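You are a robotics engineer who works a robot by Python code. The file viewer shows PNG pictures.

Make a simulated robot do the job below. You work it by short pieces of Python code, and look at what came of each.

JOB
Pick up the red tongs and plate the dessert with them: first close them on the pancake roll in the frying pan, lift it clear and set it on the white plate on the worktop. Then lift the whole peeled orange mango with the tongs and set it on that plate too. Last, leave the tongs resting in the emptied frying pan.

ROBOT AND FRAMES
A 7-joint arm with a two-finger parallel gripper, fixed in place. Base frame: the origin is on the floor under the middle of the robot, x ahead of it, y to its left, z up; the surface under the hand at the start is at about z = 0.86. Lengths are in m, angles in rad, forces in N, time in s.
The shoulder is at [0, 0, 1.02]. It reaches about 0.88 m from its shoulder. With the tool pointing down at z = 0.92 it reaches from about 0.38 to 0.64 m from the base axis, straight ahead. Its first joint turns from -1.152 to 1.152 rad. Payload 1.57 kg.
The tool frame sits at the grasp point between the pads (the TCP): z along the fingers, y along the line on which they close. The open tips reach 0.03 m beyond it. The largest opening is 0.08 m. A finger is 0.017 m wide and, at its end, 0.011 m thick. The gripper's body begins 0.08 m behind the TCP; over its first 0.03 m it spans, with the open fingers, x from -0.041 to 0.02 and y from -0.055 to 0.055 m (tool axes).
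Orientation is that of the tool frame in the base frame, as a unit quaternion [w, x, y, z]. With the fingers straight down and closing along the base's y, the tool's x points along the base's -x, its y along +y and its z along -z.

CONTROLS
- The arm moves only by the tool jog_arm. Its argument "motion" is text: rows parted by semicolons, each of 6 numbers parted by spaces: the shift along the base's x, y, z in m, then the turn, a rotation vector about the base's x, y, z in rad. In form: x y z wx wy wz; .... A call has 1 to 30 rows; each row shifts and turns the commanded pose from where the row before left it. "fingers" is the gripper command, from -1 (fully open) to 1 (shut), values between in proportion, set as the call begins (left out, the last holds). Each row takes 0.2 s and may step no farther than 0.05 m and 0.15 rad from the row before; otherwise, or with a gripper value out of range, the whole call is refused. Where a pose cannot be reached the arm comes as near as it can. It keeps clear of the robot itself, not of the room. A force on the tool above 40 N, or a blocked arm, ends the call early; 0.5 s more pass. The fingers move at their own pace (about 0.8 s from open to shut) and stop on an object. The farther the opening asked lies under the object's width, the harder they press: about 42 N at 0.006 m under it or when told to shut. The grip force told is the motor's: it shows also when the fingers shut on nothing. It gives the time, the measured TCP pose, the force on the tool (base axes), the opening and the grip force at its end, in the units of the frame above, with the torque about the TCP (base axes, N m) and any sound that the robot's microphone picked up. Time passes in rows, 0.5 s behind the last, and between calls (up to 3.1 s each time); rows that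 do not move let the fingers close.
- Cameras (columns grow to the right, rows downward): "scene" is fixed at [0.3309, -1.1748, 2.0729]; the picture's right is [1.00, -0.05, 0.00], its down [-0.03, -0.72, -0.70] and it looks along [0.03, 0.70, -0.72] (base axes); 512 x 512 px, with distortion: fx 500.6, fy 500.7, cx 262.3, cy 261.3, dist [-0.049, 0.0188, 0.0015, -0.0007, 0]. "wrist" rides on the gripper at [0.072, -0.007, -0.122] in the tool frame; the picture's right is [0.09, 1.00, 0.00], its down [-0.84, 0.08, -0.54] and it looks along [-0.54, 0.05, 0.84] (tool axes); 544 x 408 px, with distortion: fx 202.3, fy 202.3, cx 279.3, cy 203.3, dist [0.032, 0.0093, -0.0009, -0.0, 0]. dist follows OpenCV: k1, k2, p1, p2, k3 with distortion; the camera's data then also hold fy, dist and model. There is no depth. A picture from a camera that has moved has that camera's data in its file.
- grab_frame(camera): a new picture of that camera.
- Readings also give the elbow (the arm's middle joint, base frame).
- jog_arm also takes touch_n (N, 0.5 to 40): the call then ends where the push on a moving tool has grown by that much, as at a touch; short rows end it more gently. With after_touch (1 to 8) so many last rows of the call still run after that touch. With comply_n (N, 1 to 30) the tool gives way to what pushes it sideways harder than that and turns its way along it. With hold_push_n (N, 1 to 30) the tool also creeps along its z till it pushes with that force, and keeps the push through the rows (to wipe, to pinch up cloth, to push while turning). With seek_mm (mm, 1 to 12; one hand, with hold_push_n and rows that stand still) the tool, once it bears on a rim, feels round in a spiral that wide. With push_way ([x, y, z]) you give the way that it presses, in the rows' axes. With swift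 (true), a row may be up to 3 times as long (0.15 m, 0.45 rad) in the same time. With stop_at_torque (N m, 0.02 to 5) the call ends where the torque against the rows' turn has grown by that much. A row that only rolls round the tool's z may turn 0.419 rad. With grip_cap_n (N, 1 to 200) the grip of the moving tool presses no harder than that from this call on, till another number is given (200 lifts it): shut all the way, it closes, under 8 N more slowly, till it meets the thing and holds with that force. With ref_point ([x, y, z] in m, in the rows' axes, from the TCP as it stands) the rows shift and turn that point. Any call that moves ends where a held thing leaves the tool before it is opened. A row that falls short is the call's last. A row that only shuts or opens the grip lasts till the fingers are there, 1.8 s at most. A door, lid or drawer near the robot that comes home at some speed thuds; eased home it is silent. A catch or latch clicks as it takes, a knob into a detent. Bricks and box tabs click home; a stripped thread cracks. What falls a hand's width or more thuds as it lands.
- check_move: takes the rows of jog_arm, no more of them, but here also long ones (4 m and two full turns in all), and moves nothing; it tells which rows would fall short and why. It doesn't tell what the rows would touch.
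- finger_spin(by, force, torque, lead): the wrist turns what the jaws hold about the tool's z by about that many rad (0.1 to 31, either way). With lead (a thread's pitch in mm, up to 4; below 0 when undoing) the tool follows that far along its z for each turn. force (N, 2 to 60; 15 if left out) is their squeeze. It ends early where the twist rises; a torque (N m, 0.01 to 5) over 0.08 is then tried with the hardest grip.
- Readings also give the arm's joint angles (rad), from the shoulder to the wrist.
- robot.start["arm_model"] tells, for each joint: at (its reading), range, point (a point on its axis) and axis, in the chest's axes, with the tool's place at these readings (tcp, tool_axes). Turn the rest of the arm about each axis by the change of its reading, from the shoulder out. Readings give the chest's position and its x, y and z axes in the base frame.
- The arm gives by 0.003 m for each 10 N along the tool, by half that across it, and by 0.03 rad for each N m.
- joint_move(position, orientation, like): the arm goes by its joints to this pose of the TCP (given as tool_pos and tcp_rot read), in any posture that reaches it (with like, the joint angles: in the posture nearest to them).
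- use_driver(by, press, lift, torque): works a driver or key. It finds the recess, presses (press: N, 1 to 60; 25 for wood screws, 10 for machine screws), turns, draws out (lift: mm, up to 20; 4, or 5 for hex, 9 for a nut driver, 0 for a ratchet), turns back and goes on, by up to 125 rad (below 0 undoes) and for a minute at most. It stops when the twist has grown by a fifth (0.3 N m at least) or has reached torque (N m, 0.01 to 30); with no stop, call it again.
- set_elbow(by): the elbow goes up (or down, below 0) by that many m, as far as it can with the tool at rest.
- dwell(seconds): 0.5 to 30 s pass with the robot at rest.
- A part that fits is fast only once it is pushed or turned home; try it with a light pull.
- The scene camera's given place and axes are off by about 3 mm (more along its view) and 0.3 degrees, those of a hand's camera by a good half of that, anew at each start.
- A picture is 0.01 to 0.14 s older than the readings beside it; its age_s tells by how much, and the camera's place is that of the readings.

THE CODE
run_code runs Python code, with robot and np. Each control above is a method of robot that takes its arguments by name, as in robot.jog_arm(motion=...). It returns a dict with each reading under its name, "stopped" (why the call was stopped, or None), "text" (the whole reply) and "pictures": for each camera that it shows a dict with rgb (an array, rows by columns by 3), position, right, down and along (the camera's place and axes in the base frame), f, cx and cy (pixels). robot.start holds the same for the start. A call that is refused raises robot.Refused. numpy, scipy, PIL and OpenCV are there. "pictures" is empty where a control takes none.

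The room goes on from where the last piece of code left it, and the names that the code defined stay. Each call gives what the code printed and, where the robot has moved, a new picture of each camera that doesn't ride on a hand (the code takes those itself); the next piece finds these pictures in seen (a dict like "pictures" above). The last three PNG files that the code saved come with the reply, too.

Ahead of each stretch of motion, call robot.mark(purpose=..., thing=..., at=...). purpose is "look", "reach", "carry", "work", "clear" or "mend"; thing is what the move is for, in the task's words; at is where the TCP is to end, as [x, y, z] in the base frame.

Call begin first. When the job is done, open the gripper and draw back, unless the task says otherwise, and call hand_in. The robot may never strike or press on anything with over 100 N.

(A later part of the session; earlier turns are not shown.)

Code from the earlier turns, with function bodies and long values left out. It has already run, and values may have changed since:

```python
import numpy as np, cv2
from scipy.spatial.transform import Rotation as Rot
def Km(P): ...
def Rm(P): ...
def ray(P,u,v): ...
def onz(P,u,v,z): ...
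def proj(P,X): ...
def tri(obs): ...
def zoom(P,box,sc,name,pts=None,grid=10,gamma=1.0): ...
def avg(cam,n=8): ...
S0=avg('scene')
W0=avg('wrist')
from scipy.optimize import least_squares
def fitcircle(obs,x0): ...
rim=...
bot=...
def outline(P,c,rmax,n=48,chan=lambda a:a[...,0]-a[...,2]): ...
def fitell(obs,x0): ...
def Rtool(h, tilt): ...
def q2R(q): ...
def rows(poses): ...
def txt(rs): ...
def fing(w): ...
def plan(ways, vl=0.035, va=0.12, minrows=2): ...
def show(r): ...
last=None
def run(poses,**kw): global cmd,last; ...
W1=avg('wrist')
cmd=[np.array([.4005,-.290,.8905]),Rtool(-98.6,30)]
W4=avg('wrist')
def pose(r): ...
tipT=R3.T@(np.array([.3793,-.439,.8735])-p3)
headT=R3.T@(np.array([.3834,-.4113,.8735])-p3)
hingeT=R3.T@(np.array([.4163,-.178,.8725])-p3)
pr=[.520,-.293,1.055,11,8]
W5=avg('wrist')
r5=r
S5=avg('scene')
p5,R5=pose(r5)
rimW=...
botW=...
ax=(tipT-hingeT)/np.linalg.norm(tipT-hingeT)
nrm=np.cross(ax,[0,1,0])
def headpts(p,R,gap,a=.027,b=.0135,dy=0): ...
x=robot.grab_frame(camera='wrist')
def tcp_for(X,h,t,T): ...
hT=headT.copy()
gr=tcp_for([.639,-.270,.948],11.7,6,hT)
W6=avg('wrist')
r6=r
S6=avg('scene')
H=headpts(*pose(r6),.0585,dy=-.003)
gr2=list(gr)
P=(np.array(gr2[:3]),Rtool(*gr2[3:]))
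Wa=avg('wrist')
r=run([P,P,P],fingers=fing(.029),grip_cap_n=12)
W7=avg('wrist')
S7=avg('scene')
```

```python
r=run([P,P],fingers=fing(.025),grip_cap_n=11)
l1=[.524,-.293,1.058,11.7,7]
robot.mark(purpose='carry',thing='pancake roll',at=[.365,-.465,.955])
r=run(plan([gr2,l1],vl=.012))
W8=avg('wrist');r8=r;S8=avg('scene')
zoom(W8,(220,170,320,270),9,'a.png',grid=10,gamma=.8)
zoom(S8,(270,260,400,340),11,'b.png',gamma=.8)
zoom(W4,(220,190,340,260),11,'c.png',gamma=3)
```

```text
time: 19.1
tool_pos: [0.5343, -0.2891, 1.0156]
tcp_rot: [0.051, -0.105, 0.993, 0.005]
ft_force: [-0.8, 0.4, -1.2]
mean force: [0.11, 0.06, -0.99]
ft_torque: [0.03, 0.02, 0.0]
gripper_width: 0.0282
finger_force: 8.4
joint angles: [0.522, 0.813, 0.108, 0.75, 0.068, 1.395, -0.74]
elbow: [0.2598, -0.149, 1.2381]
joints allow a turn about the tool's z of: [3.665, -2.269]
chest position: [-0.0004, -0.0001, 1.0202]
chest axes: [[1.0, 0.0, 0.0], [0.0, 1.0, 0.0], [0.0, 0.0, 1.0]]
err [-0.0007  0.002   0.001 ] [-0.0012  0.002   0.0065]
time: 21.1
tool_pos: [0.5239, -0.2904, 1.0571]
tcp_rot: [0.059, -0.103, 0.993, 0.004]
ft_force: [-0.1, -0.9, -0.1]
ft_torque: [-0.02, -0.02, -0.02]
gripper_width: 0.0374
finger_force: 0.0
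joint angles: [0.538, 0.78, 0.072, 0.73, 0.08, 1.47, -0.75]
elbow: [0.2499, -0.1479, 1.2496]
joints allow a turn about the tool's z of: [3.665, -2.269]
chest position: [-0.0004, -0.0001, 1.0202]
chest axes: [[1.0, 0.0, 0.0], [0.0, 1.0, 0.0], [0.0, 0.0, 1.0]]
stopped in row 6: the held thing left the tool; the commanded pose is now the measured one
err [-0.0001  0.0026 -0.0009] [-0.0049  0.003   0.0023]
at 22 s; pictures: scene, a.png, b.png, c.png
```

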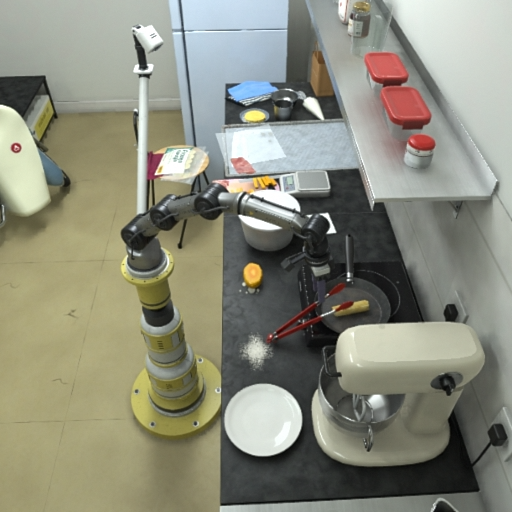

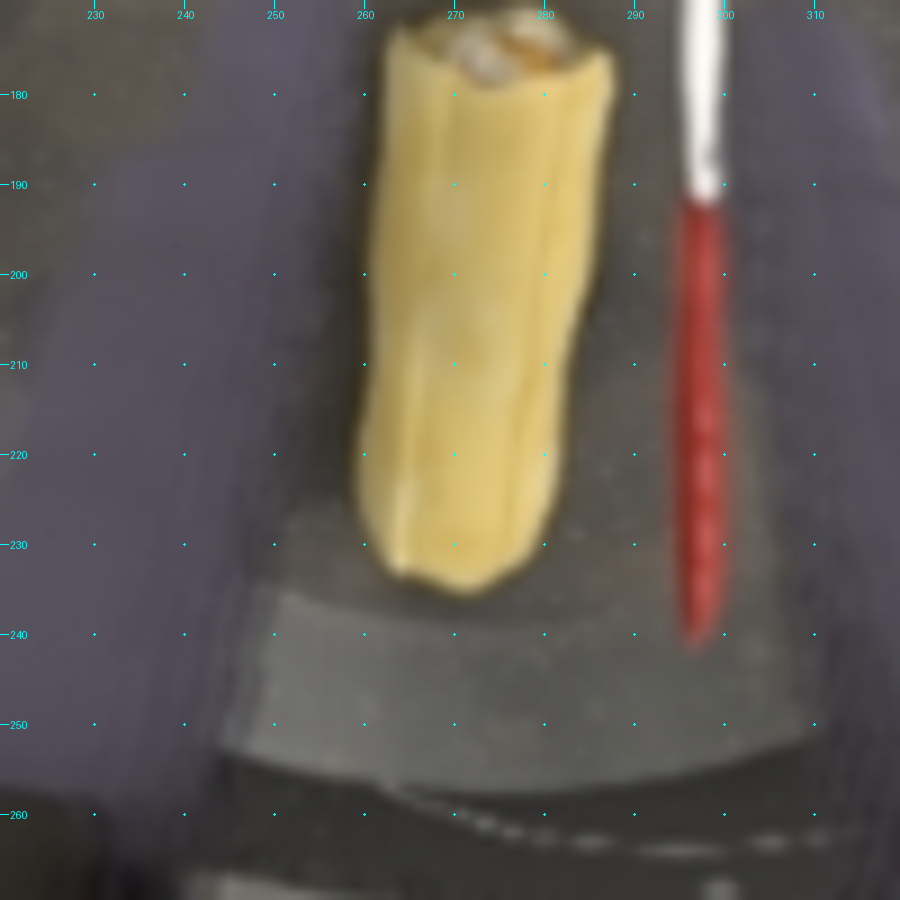

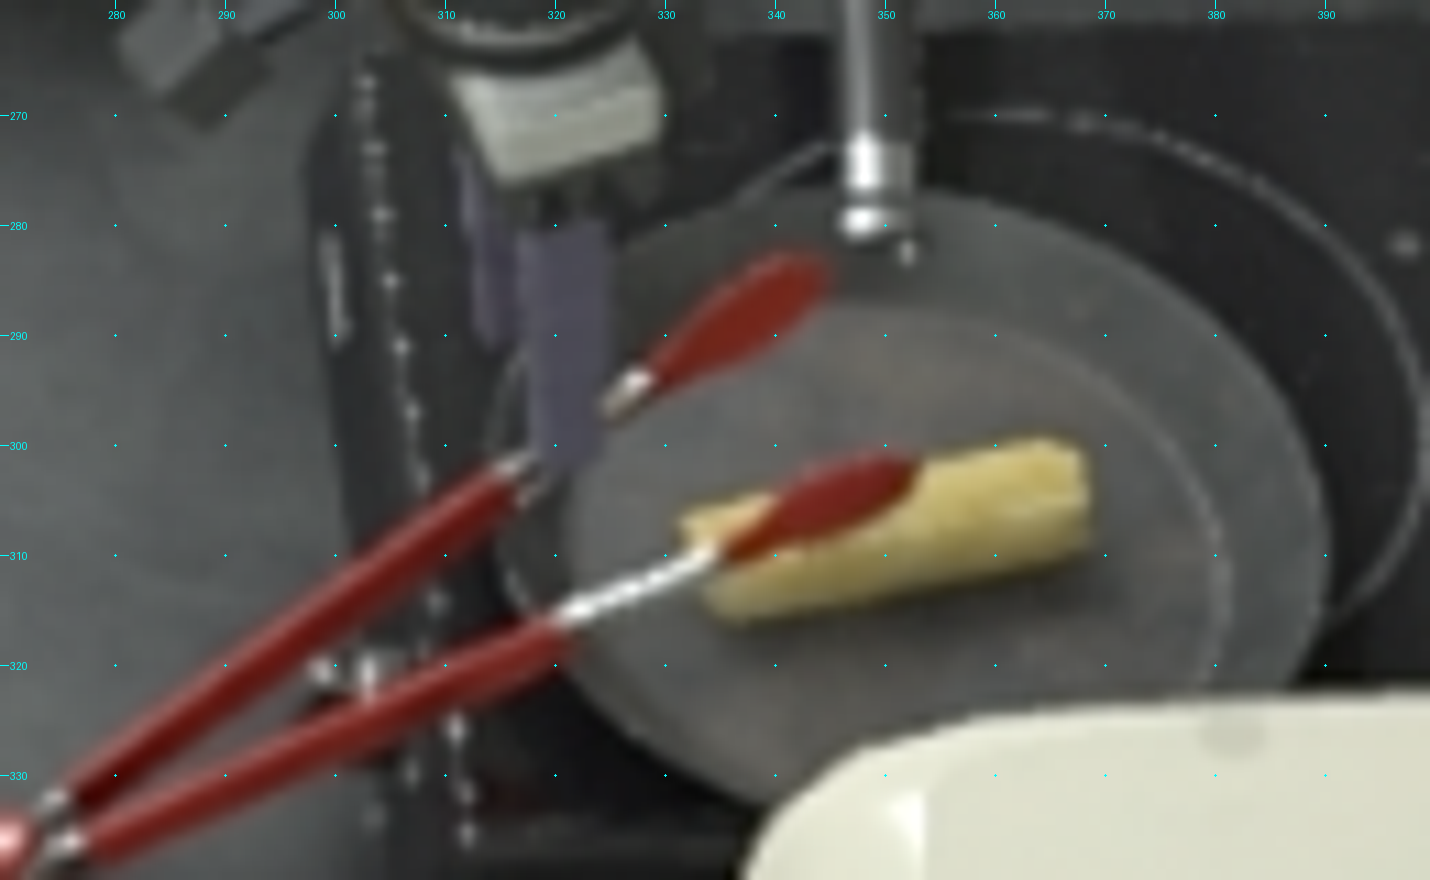

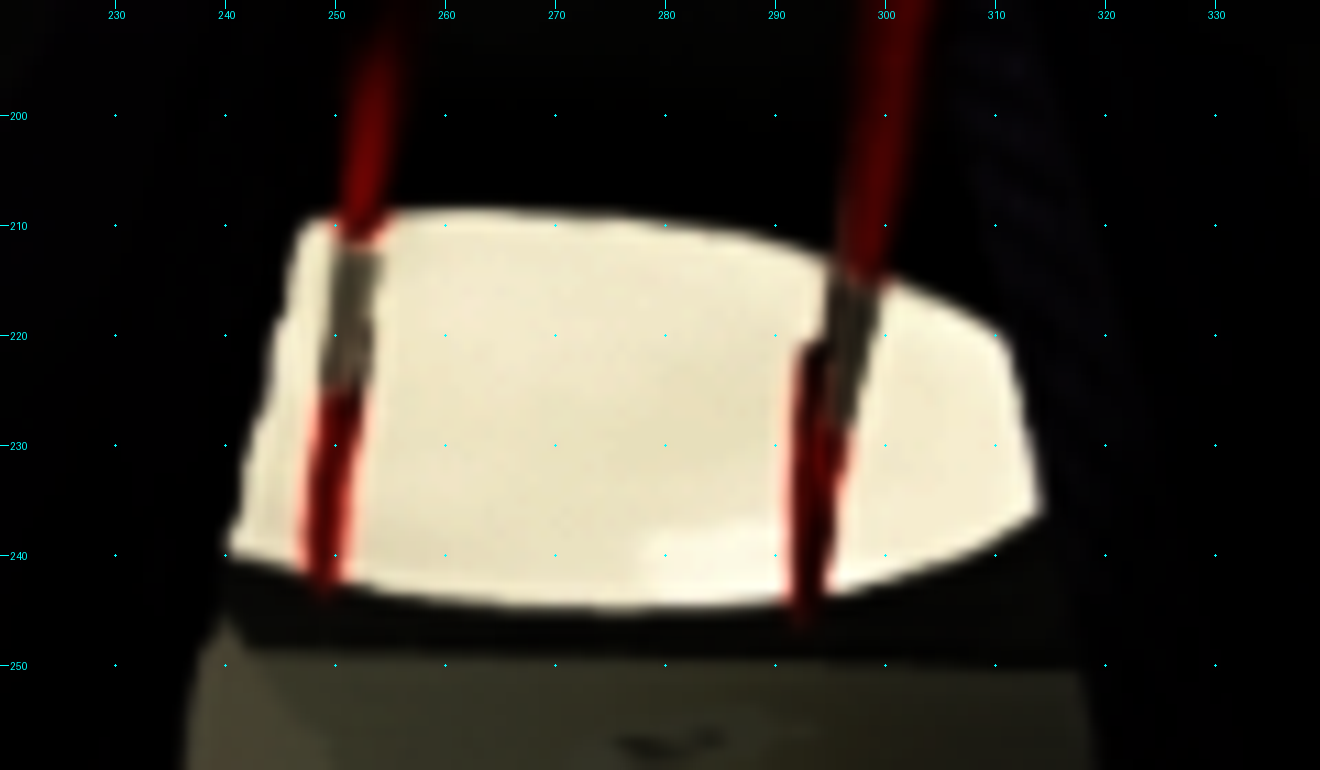

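```python
r=robot.dwell(seconds=0.5); print(r['text'])
W9=avg('wrist');r9=r;S9=avg('scene')
zoom(W9,(0,0,544,408),3,'a.png',grid=20,gamma=.8)
zoom(S9,(250,255,400,360),10,'b.png',gamma=.8)
print(last.keys(), last['pictures'].keys())
zoom(W8,(180,0,380,290),5,'c.png',grid=20,gamma=.8)
```

```text
time: 22.0
tool_pos: [0.5239, -0.2904, 1.0573]
tcp_rot: [0.059, -0.103, 0.993, 0.004]
ft_force: [0.6, -0.2, 0.4]
mean force: [-0.07, 0.26, 0.19]
ft_torque: [-0.04, -0.01, 0.0]
gripper_width: 0.0257
finger_force: 0.1
joint angles: [0.538, 0.78, 0.072, 0.73, 0.08, 1.47, -0.75]
elbow: [0.2499, -0.1479, 1.2496]
chest position: [-0.0004, -0.0001, 1.0202]
chest axes: [[1.0, 0.0, 0.0], [0.0, 1.0, 0.0], [0.0, 0.0, 1.0]]
dict_keys(['stopped', 'text', 'time', 'tool_pos', 'tcp_rot', 'ft_force', 'ft_torque', 'gripper_width', 'finger_force', 'joint angles', 'elbow', "joints allow a turn about the tool's z of", 'chest position', 'chest axes', 'stopped in row 6', 'pictures']) dict_keys([])
at 22 s; pictures: scene, a.png, b.png, c.png
```

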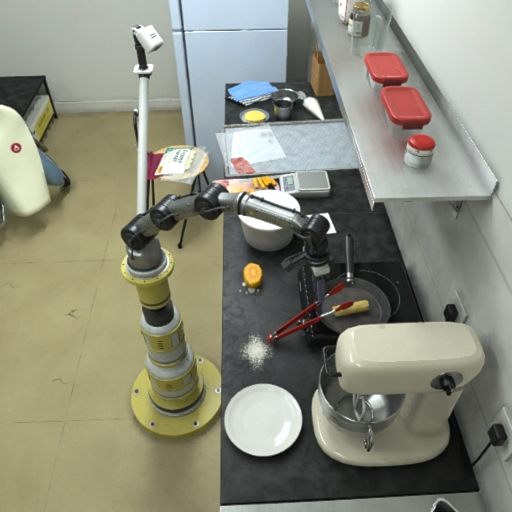

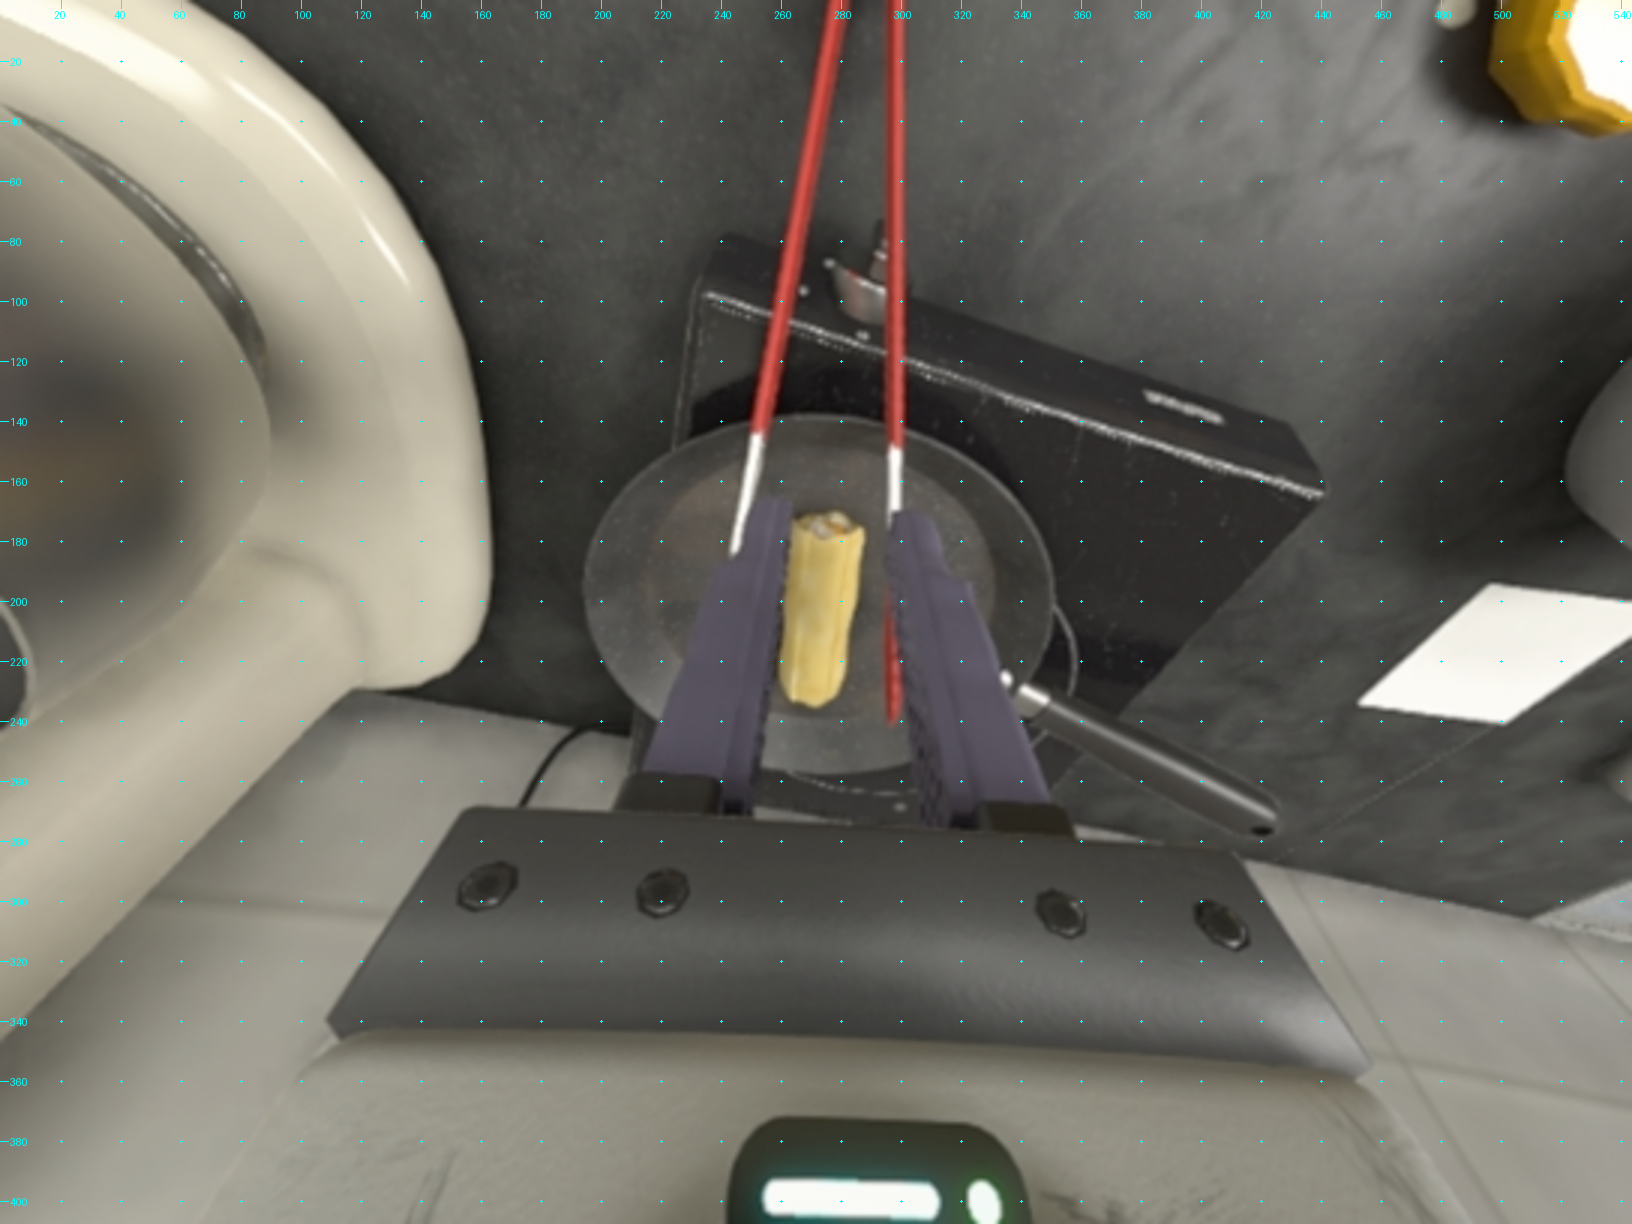

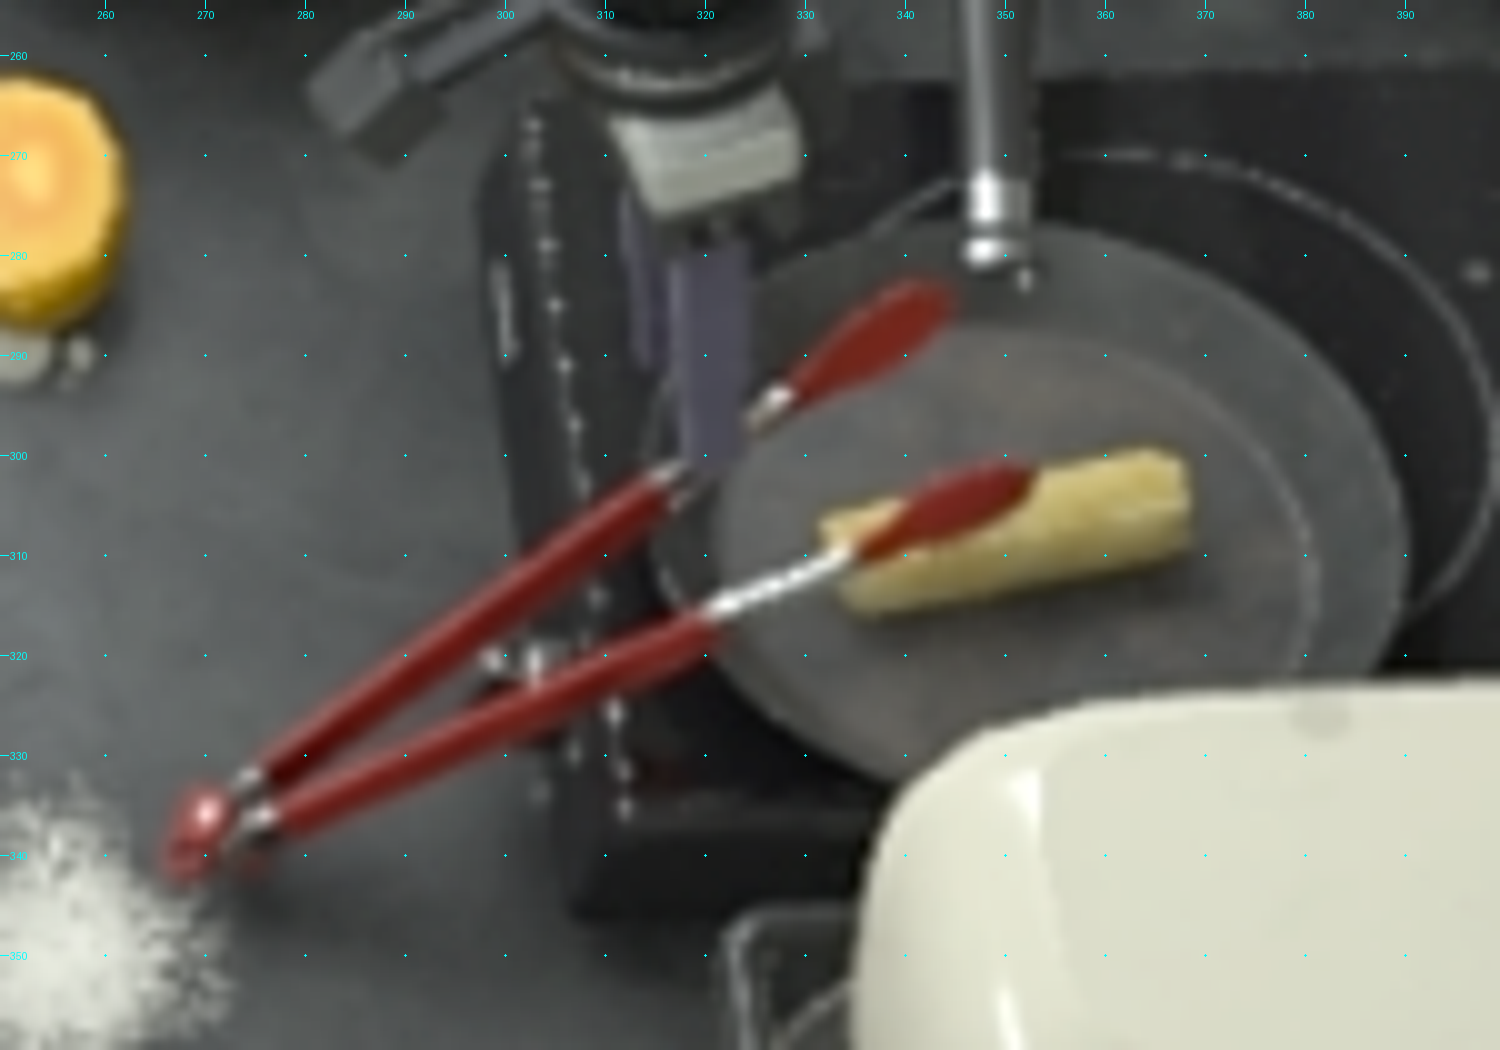

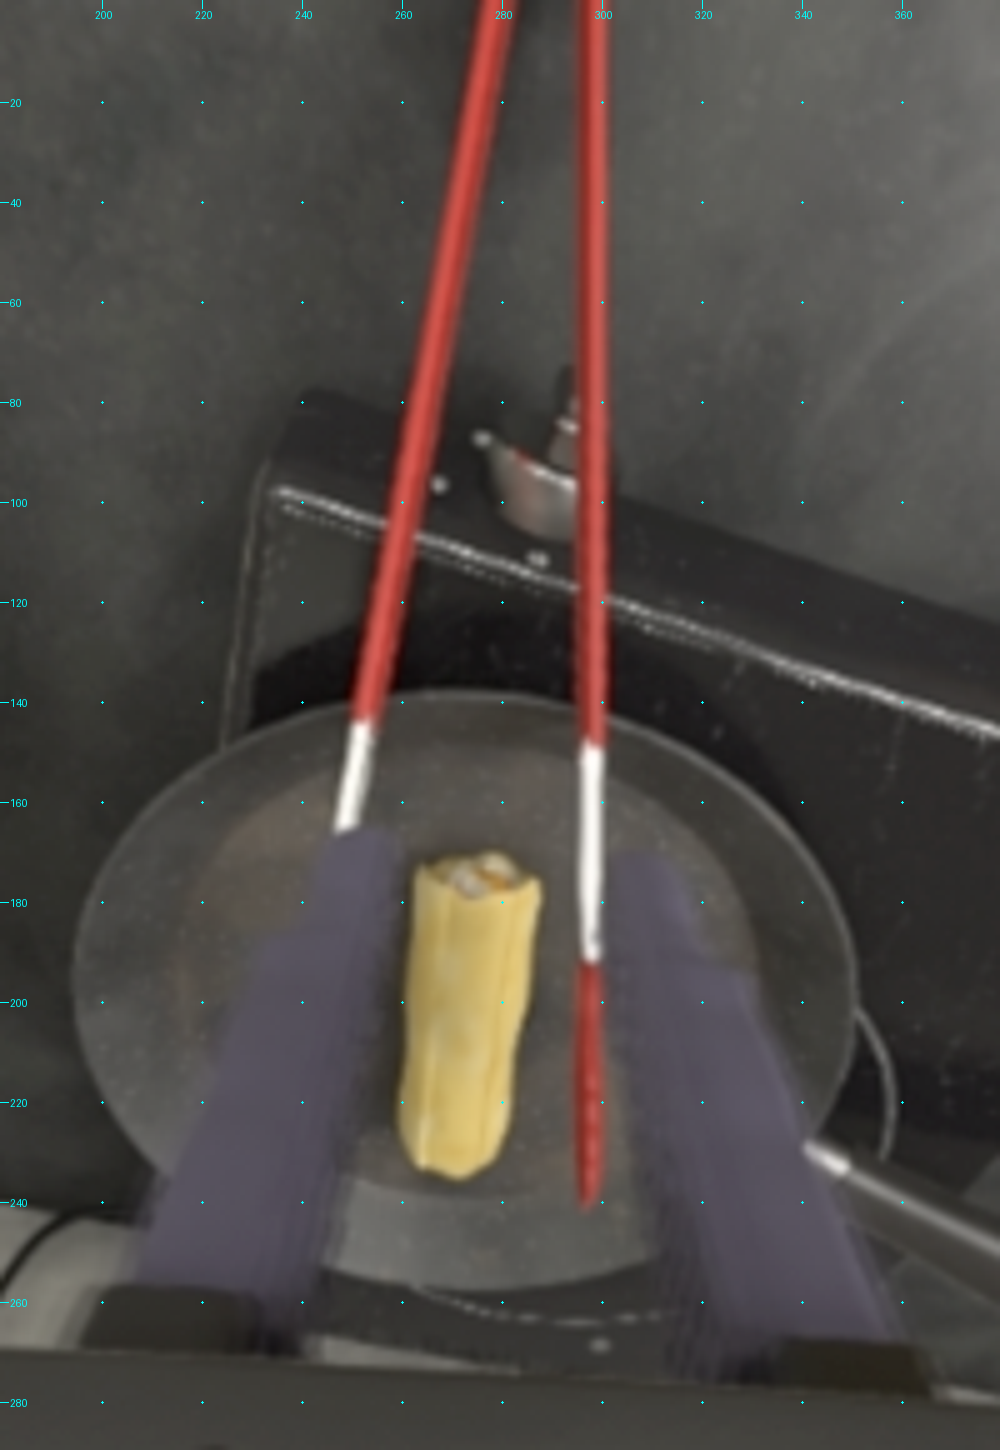

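```python
for nm,a,b in [('endR',(320,316.5),(251.7,143.7)),('endL',(314.7,302.3),(298,148.5)),('neckL',(328,293.3),(297.6,192)),('tipL',(345,284),(297,241))]:
    print(nm,*tri([(S9,*a),(W9,*b)]))
print('hinge',onz(S9,270,335.5,.885),onz(S9,270,335.5,.888))
def TR(p): return Rot.from_euler('ZYX',p[3:6],degrees=True).as_matrix()
feat=[(S9,(270,335.7),(0,0,.014)),(S9,(320,316.5),(.161,-.0242,.008)),(S9,(314.7,302.3),(.161,.0242,.008)),(W9,(251.7,143.7),(.161,-.0242,.008)),(W9,(298,148.5),(.161,.0242,.008)),(W9,(297.6,192),(.207,.029,.006)),(S9,(328,293.3),(.207,.029,.006))]
def f(p):
    out=[]
    for P,uv,q in feat: out+=list((proj(P,p[:3]+TR(p)@q)[0]-uv)*(1 if P is W9 else .6))
    for uv,s in [((279,2),-1),((297.8,2),1),((265.2,72),-1),((297.9,60),1)]:
        A=proj(W9,[p[:3]+TR(p)@np.array([d,s*(.0055+.116*d),.003]) for d in np.linspace(-.01,.17,30)])
        out.append(np.interp(uv[1],A[:,1],A[:,0])-uv[0])
    out.append(p[5]*.5)
    return out
s=least_squares(f,[.39,-.32,.875,11,-35,0]); tp=s.x; print(tp,np.round(s.fun,1))
for phi in (25,30,35,40):
    tl=-tp[4]+phi; R=Rtool(tp[3],tl)
    C=tp[:3]+TR(tp)@[.135,0,0]
    p=C-R@np.array([-.0085,0,.018])
    print(phi,p,tl,'cam',p+R@[.072,-.007,-.122],'tipfront',p+R@[-.0085,0,.03],'tipback',p+R@[.0085,0,.03],'wrist',p+R@[0,0,-.221])
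    print(robot.check_move(motion=txt(rows([tuple(cmd)]+plan([[.5239,-.2904,1.0573,11.7,7],list(p)+[tp[3],tl]]))))['text'])
```

```text
endR [ 0.5333 -0.3207  0.964 ] [0.0012, 0.0012]
endL [ 0.5232 -0.2721  0.967 ] [0.0003, 0.0003]
neckL [ 0.5609 -0.2599  0.9907] [0.0006, 0.0006]
tipL [ 0.6096 -0.2455  1.0152] [0.0029, 0.0029]
hinge [ 0.3931 -0.3226  0.885 ] [ 0.393  -0.3248  0.888 ]
[  0.3971  -0.3213   0.8772  10.8953 -31.9009   0.3361] [-0.7 -0.6 -0.  -0.9 -0.1 -0.2  0.3 -0.3 -0.1 -0.1 -0.4  0.1  0.1 -0.2
 -0.1 -0.3  0.9 -0.6  0.2]
25 [ 0.4903 -0.3033  0.9513] 56.900853489039065 cam [ 0.3526 -0.337   0.9576] tipfront [ 0.5195 -0.2977  0.942 ] tipback [ 0.5104 -0.2995  0.9278] wrist [ 0.3085 -0.3383  1.072 ]
every row is in reach
30 [ 0.4901 -0.3034  0.9495] 61.900853489039065 cam [ 0.3525 -0.337   0.9435] tipfront [ 0.52   -0.2976  0.9429] tipback [ 0.5122 -0.2991  0.9279] wrist [ 0.2987 -0.3402  1.0536]
every row is in reach
35 [ 0.4901 -0.3034  0.9478] 66.90085348903906 cam [ 0.3535 -0.3368  0.9294] tipfront [ 0.5205 -0.2975  0.9438] tipback [ 0.5139 -0.2988  0.9282] wrist [ 0.2905 -0.3418  1.0345]
every row is in reach
40 [ 0.4902 -0.3033  0.9461] 71.90085348903906 cam [ 0.3557 -0.3364  0.9155] tipfront [ 0.5208 -0.2975  0.9448] tipback [ 0.5157 -0.2985  0.9287] wrist [ 0.284  -0.3431  1.0147]
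every row is in reach
at 22 s; pictures: scene
```

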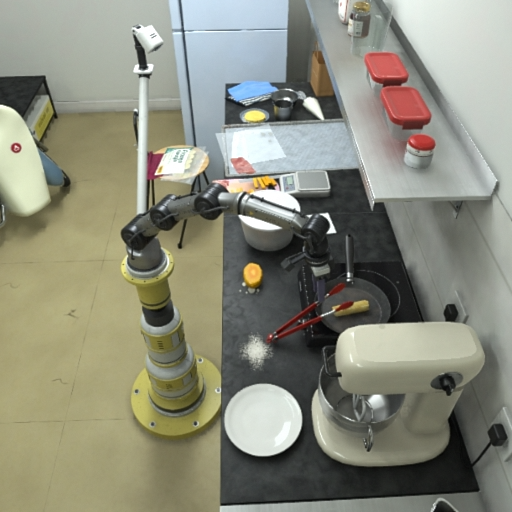

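```python
tl=64; R=Rtool(tp[3],tl); C=tp[:3]+TR(tp)@[.129,0,0]; pg=C-R@np.array([-.0085,0,.0205]); nn=TR(tp)[:,2]
G=list(pg)+[tp[3],tl]; Gp=list(pg+nn*.035)+[tp[3],tl]; print(np.array(G),np.array(Gp))
robot.mark(purpose='mend',thing='red tongs',at=[float(v) for v in pg])
r=run(plan([[.5239,-.2904,1.0573,11.7,7],Gp],vl=.025,va=.10),fingers=fing(.064),grip_cap_n=200)
W10=avg('wrist');r10=r;S10=avg('scene')
def tpts(tp): return np.array([tp[:3]+TR(tp)@np.array([d,s*(.0055+.116*d),.008]) for s in(-1,1) for d in (0,.02,.06,.1,.13,.161,.207,.264)])
zoom(W10,(140,0,420,290),5,'a.png',grid=20,gamma=.7,pts=proj(W10,tpts(tp)))
zoom(S10,(200,255,380,360),8,'b.png',gamma=.8)
```

```text
[ 0.4829 -0.3048  0.9467 10.8953 64.    ] [ 0.4648 -0.3085  0.9764 10.8953 64.    ]
time: 24.9
tool_pos: [0.4646, -0.3111, 0.9775]
tcp_rot: [0.528, -0.08, 0.844, 0.049]
ft_force: [-0.2, -0.5, -1.0]
ft_torque: [0.0, -0.01, -0.01]
gripper_width: 0.0634
finger_force: 0.1
joint angles: [0.913, 0.227, 0.841, 1.307, 1.557, 0.93, -2.262]
elbow: [0.1353, -0.171, 1.2621]
joints allow a turn about the tool's z of: [5.411, -1.047]
chest position: [-0.0004, -0.0001, 1.0202]
chest axes: [[1.0, 0.0, 0.0], [0.0, 1.0, 0.0], [0.0, 0.0, 1.0]]
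err [-0.0002 -0.0026  0.0011] [-0.0016 -0.0012 -0.0023]
at 25 s; pictures: scene, a.png, b.png
```

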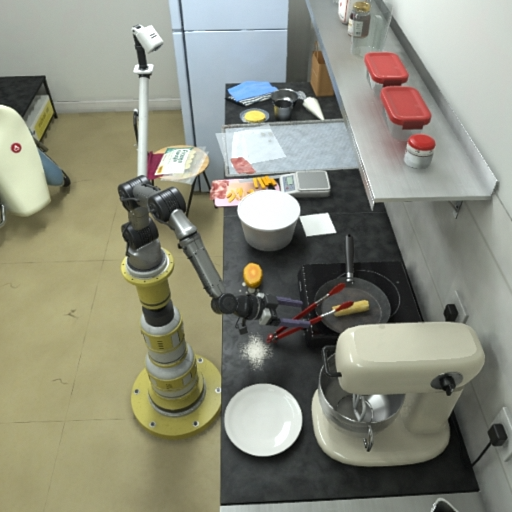

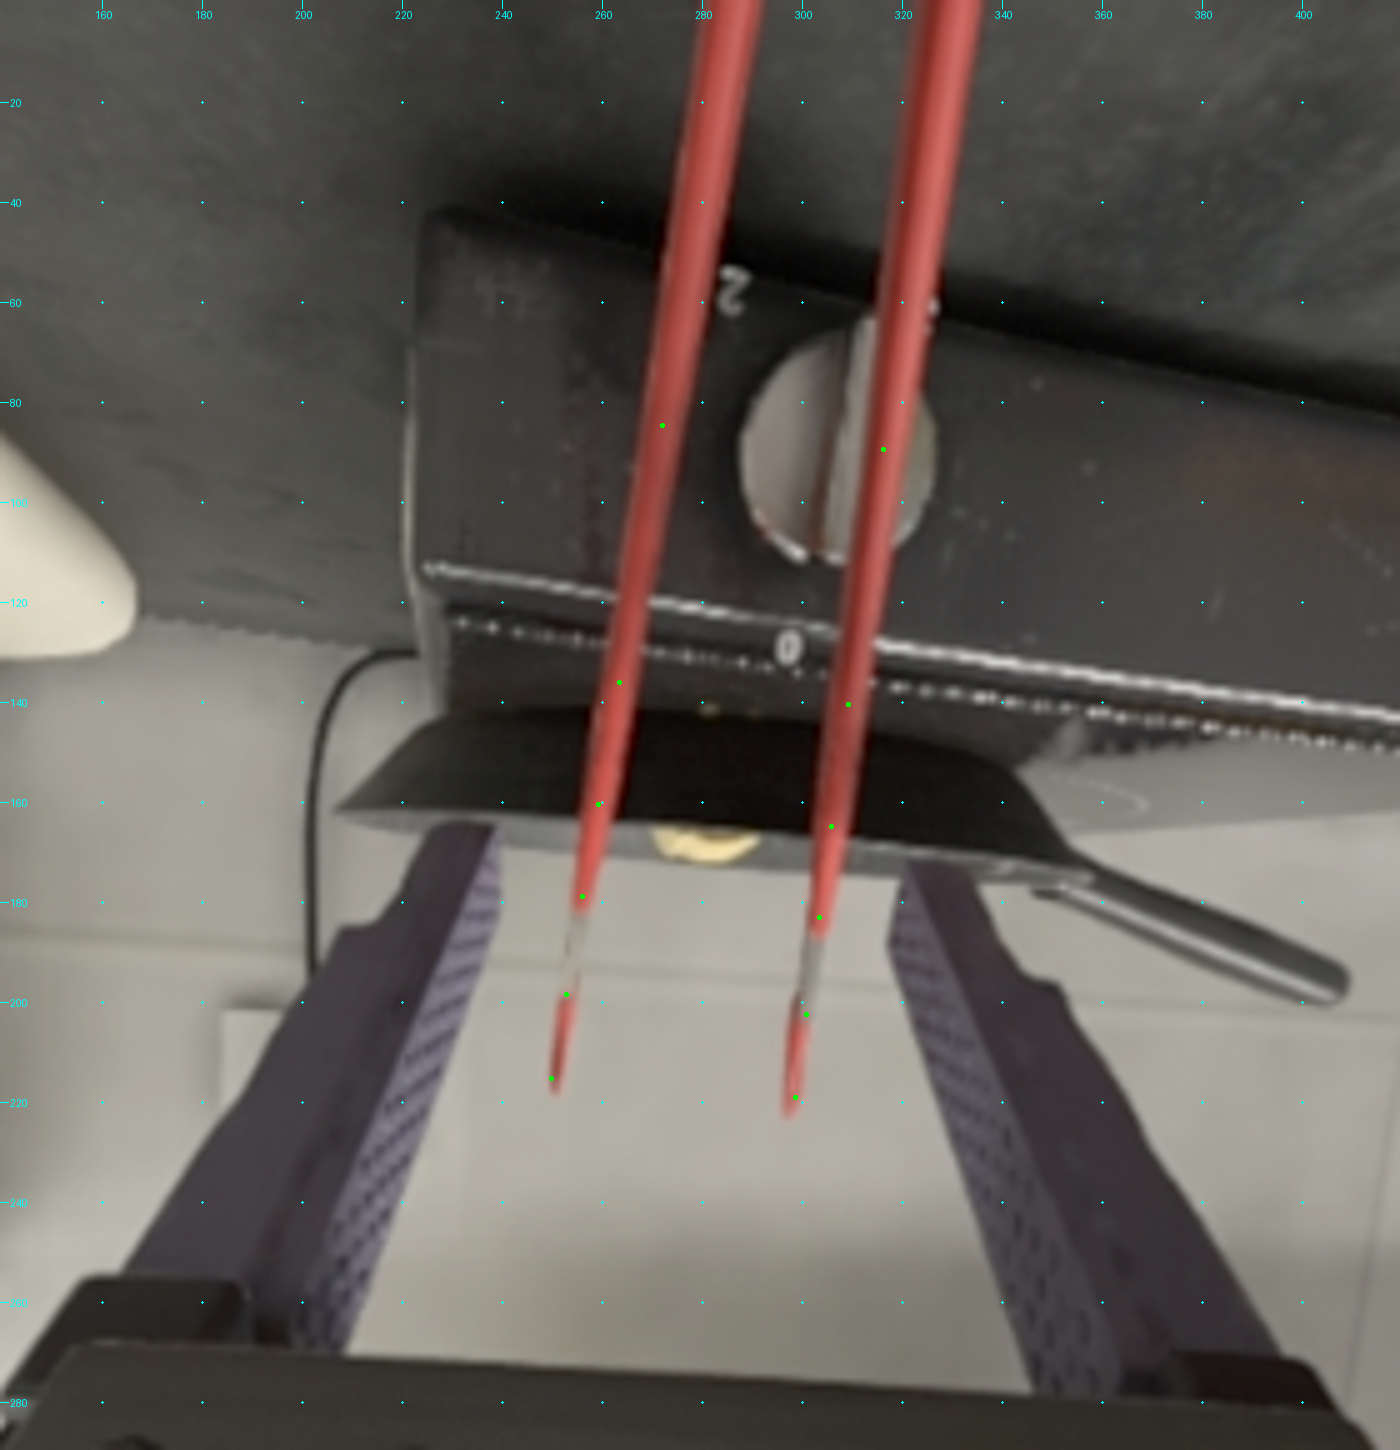

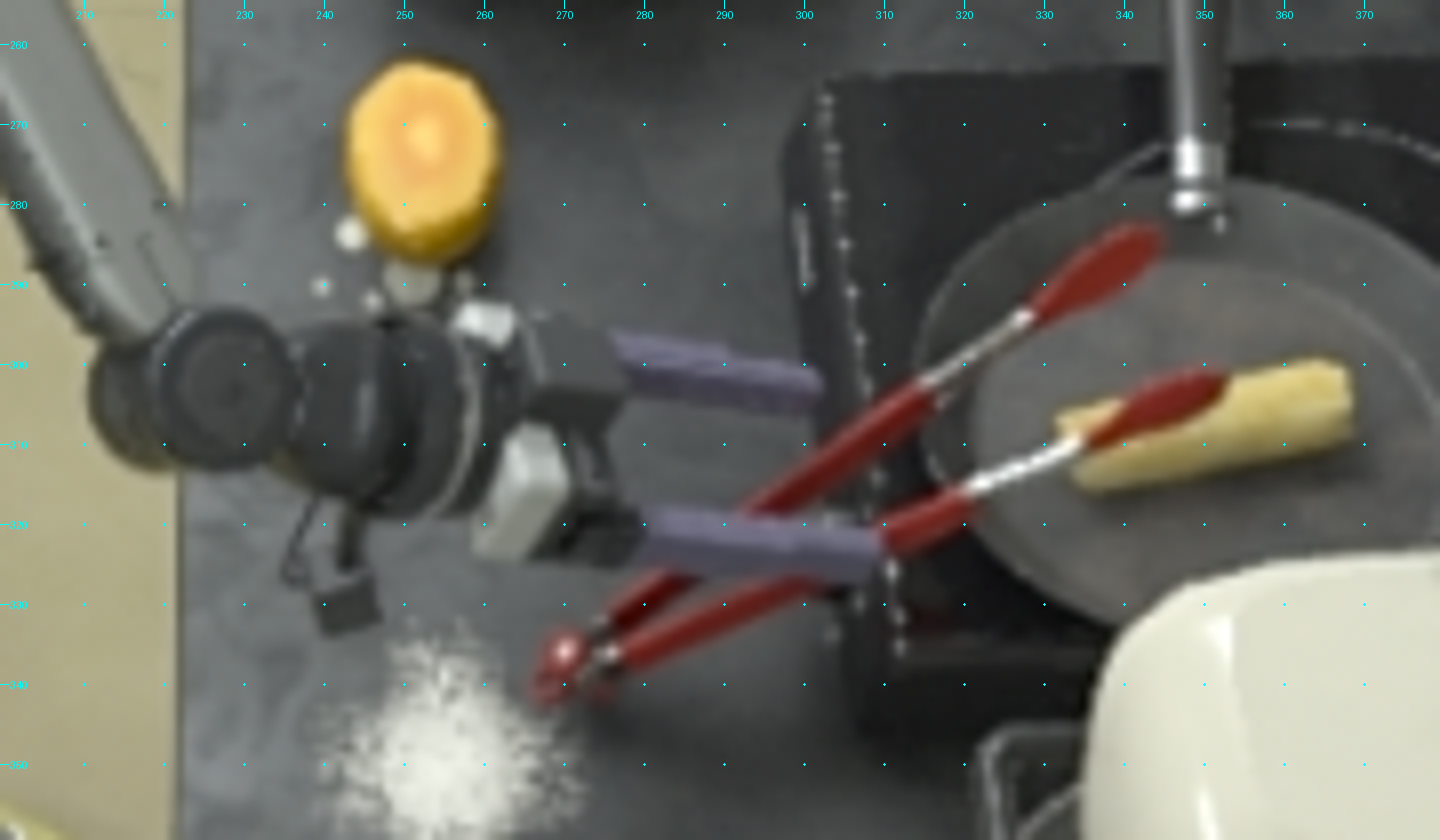

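```python
cmd[0]=cmd[0]+np.array([0,-.0018,.0005])
Gp2=list(cmd[0])+Gp[3:]
G=list(pg+nn*.0015)+[tp[3],tl]
r=run(plan([Gp2,G],vl=.014))
W11=avg('wrist');r11=r
zoom(W11,(140,0,420,290),5,'a.png',grid=20,gamma=.7,pts=proj(W11,tpts(tp)))
p,R=pose(r); print('grip point in tool',R.T@(C-p))
```

```text
time: 26.3
tool_pos: [0.4819, -0.3044, 0.9485]
tcp_rot: [0.527, -0.08, 0.845, 0.05]
ft_force: [0.1, -0.2, -0.3]
ft_torque: [-0.01, 0.01, 0.02]
gripper_width: 0.0634
finger_force: 0.1
joint angles: [0.873, 0.286, 0.876, 1.258, 1.621, 0.902, -2.32]
elbow: [0.1503, -0.1771, 1.2428]
joints allow a turn about the tool's z of: [5.411, -1.047]
chest position: [-0.0004, -0.0001, 1.0202]
chest axes: [[1.0, 0.0, 0.0], [0.0, 1.0, 0.0], [0.0, 0.0, 1.0]]
err [-0.0002  0.0005  0.0005] [-0.0001  0.0017 -0.0013]
grip point in tool [-0.0073 -0.0005  0.0221]
at 26 s; pictures: scene, a.png
```

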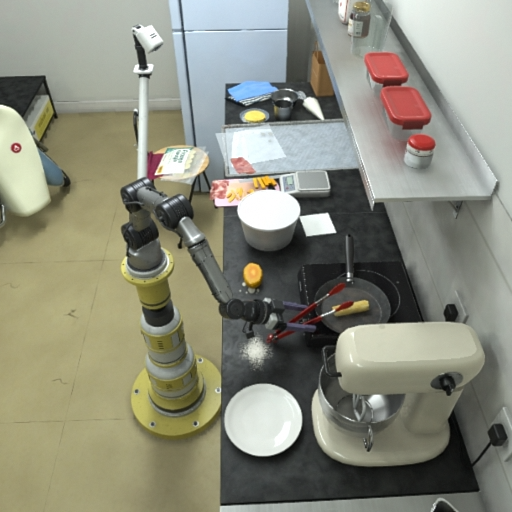

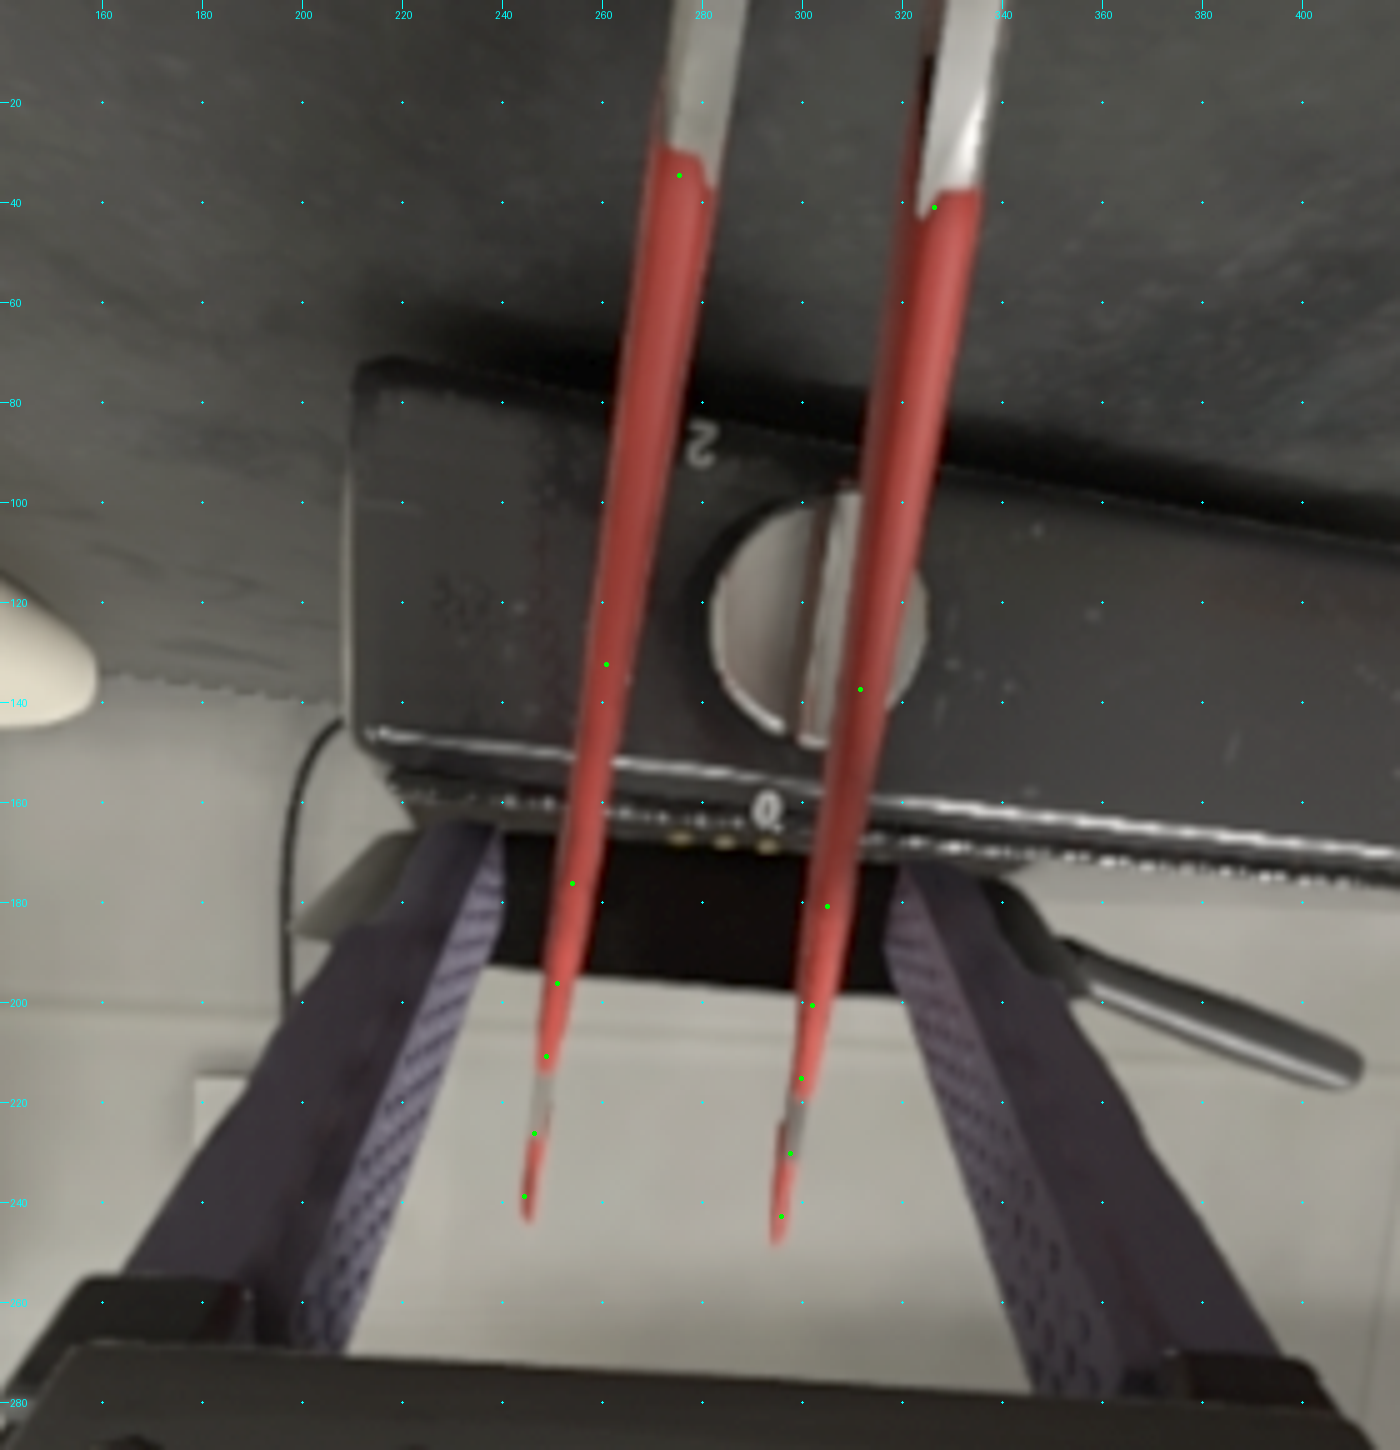

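```python
P=(np.array(G[:3]),Rtool(*G[3:]))
r=run([P,P,P],fingers=fing(.0405))
W12=avg('wrist');r12=r
p,R=pose(r)
Tpt=lambda d,u=0: R.T@(tp[:3]+TR(tp)@[d,0,u]-p)
hingeT=Tpt(0,0);tipT=Tpt(.264,.002);headT=Tpt(.236,.002); print(hingeT,tipT,headT)
ax=(tipT-hingeT)/np.linalg.norm(tipT-hingeT); nrm=np.cross(ax,[0,1,0])
pr=[.512,-.296,1.05,11.7,10]
pl=plan([G,[.480,-.304,.99,11,52],pr],vl=.018,va=.10)
for q,Q in pl: print(q+Q@tipT,q+Q@hingeT,q+Q@[0,0,.03])
if 1<r['finger_force']<5:
    robot.mark(purpose='mend',thing='red tongs',at=pr[:3])
    r=run(pl)
W13=avg('wrist');r13=r;S13=avg('scene')
zoom(W12,(200,0,360,290),5,'c.png',grid=10,gamma=.8)
H=headpts(*pose(r13),.0585)
zoom(W13,(200,0,360,290),5,'a.png',grid=10,gamma=.8)
zoom(S13,(260,260,400,340),11,'b.png',gamma=.8,pts=proj(S13,H))
```

```text
time: 27.9
tool_pos: [0.4817, -0.3045, 0.9487]
tcp_rot: [0.527, -0.081, 0.844, 0.05]
ft_force: [0.1, -0.1, 0.1]
mean force: [-0.29, -0.16, 0.29]
ft_torque: [0.02, -0.02, -0.06]
gripper_width: 0.0386
finger_force: 2.6
joint angles: [0.873, 0.286, 0.876, 1.258, 1.621, 0.904, -2.32]
elbow: [0.1503, -0.1771, 1.2428]
joints allow a turn about the tool's z of: [5.411, -1.047]
chest position: [-0.0004, -0.0001, 1.0202]
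chest axes: [[1.0, 0.0, 0.0], [0.0, 1.0, 0.0], [0.0, 0.0, 1.0]]
err [-0.0004  0.0004  0.0007] [-0.0011  0.0006  0.0006]
[ 0.1021 -0.0004 -0.0461] [-0.1227 -0.0006  0.0923] [-0.099  -0.0006  0.0775]
[ 0.6176 -0.2793  1.0202] [ 0.3952 -0.3218  0.8844] [ 0.5077 -0.2998  0.94  ]
[ 0.6199 -0.2784  1.0248] [ 0.3911 -0.3223  0.9007] [ 0.5061 -0.2998  0.9503]
[ 0.6238 -0.277   1.0297] [ 0.3853 -0.323   0.9263] [ 0.5041 -0.2996  0.9656]
[ 0.6277 -0.2756  1.0288] [ 0.3804 -0.3235  0.9495] [ 0.5024 -0.2993  0.9768]
[ 0.6314 -0.2742  1.026 ] [ 0.3778 -0.3237  0.9716] [ 0.5018 -0.299   0.9867]
[ 0.6349 -0.273   1.0222] [ 0.3774 -0.3236  0.9932] [ 0.5022 -0.2985  0.9959]
[ 0.6381 -0.2718  1.017 ] [ 0.3792 -0.3231  1.0137] [ 0.5036 -0.298   1.004 ]
[ 0.6409 -0.2708  1.0104] [ 0.383  -0.3224  1.0328] [ 0.5059 -0.2973  1.0108]
[ 0.6432 -0.27    1.0021] [ 0.3887 -0.3214  1.05  ] [ 0.5089 -0.2966  1.0159]
[ 0.645  -0.2693  0.9922] [ 0.3964 -0.32    1.0651] [ 0.5127 -0.2958  1.0192]
[ 0.6458 -0.269   0.9845] [ 0.4025 -0.3189  1.0738] [ 0.5156 -0.2952  1.0203]
[ 0.6462 -0.2689  0.9804] [ 0.4058 -0.3184  1.0777] [ 0.5171 -0.2949  1.0205]
time: 30.7
tool_pos: [0.5112, -0.2957, 1.0483]
tcp_rot: [0.087, -0.103, 0.991, 0.011]
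ft_force: [-0.3, 1.1, -1.4]
ft_torque: [0.01, 0.02, 0.0]
gripper_width: 0.0385
finger_force: 2.9
joint angles: [0.571, 0.688, 0.129, 0.862, 0.127, 1.344, -0.798]
elbow: [0.2304, -0.1447, 1.2685]
joints allow a turn about the tool's z of: [3.665, -2.094]
chest position: [-0.0004, -0.0001, 1.0202]
chest axes: [[1.0, 0.0, 0.0], [0.0, 1.0, 0.0], [0.0, 0.0, 1.0]]
err [-0.0008  0.0003 -0.0017] [ 0.004  -0.0002  0.0033]
at 31 s; pictures: scene, c.png, a.png, b.png
```

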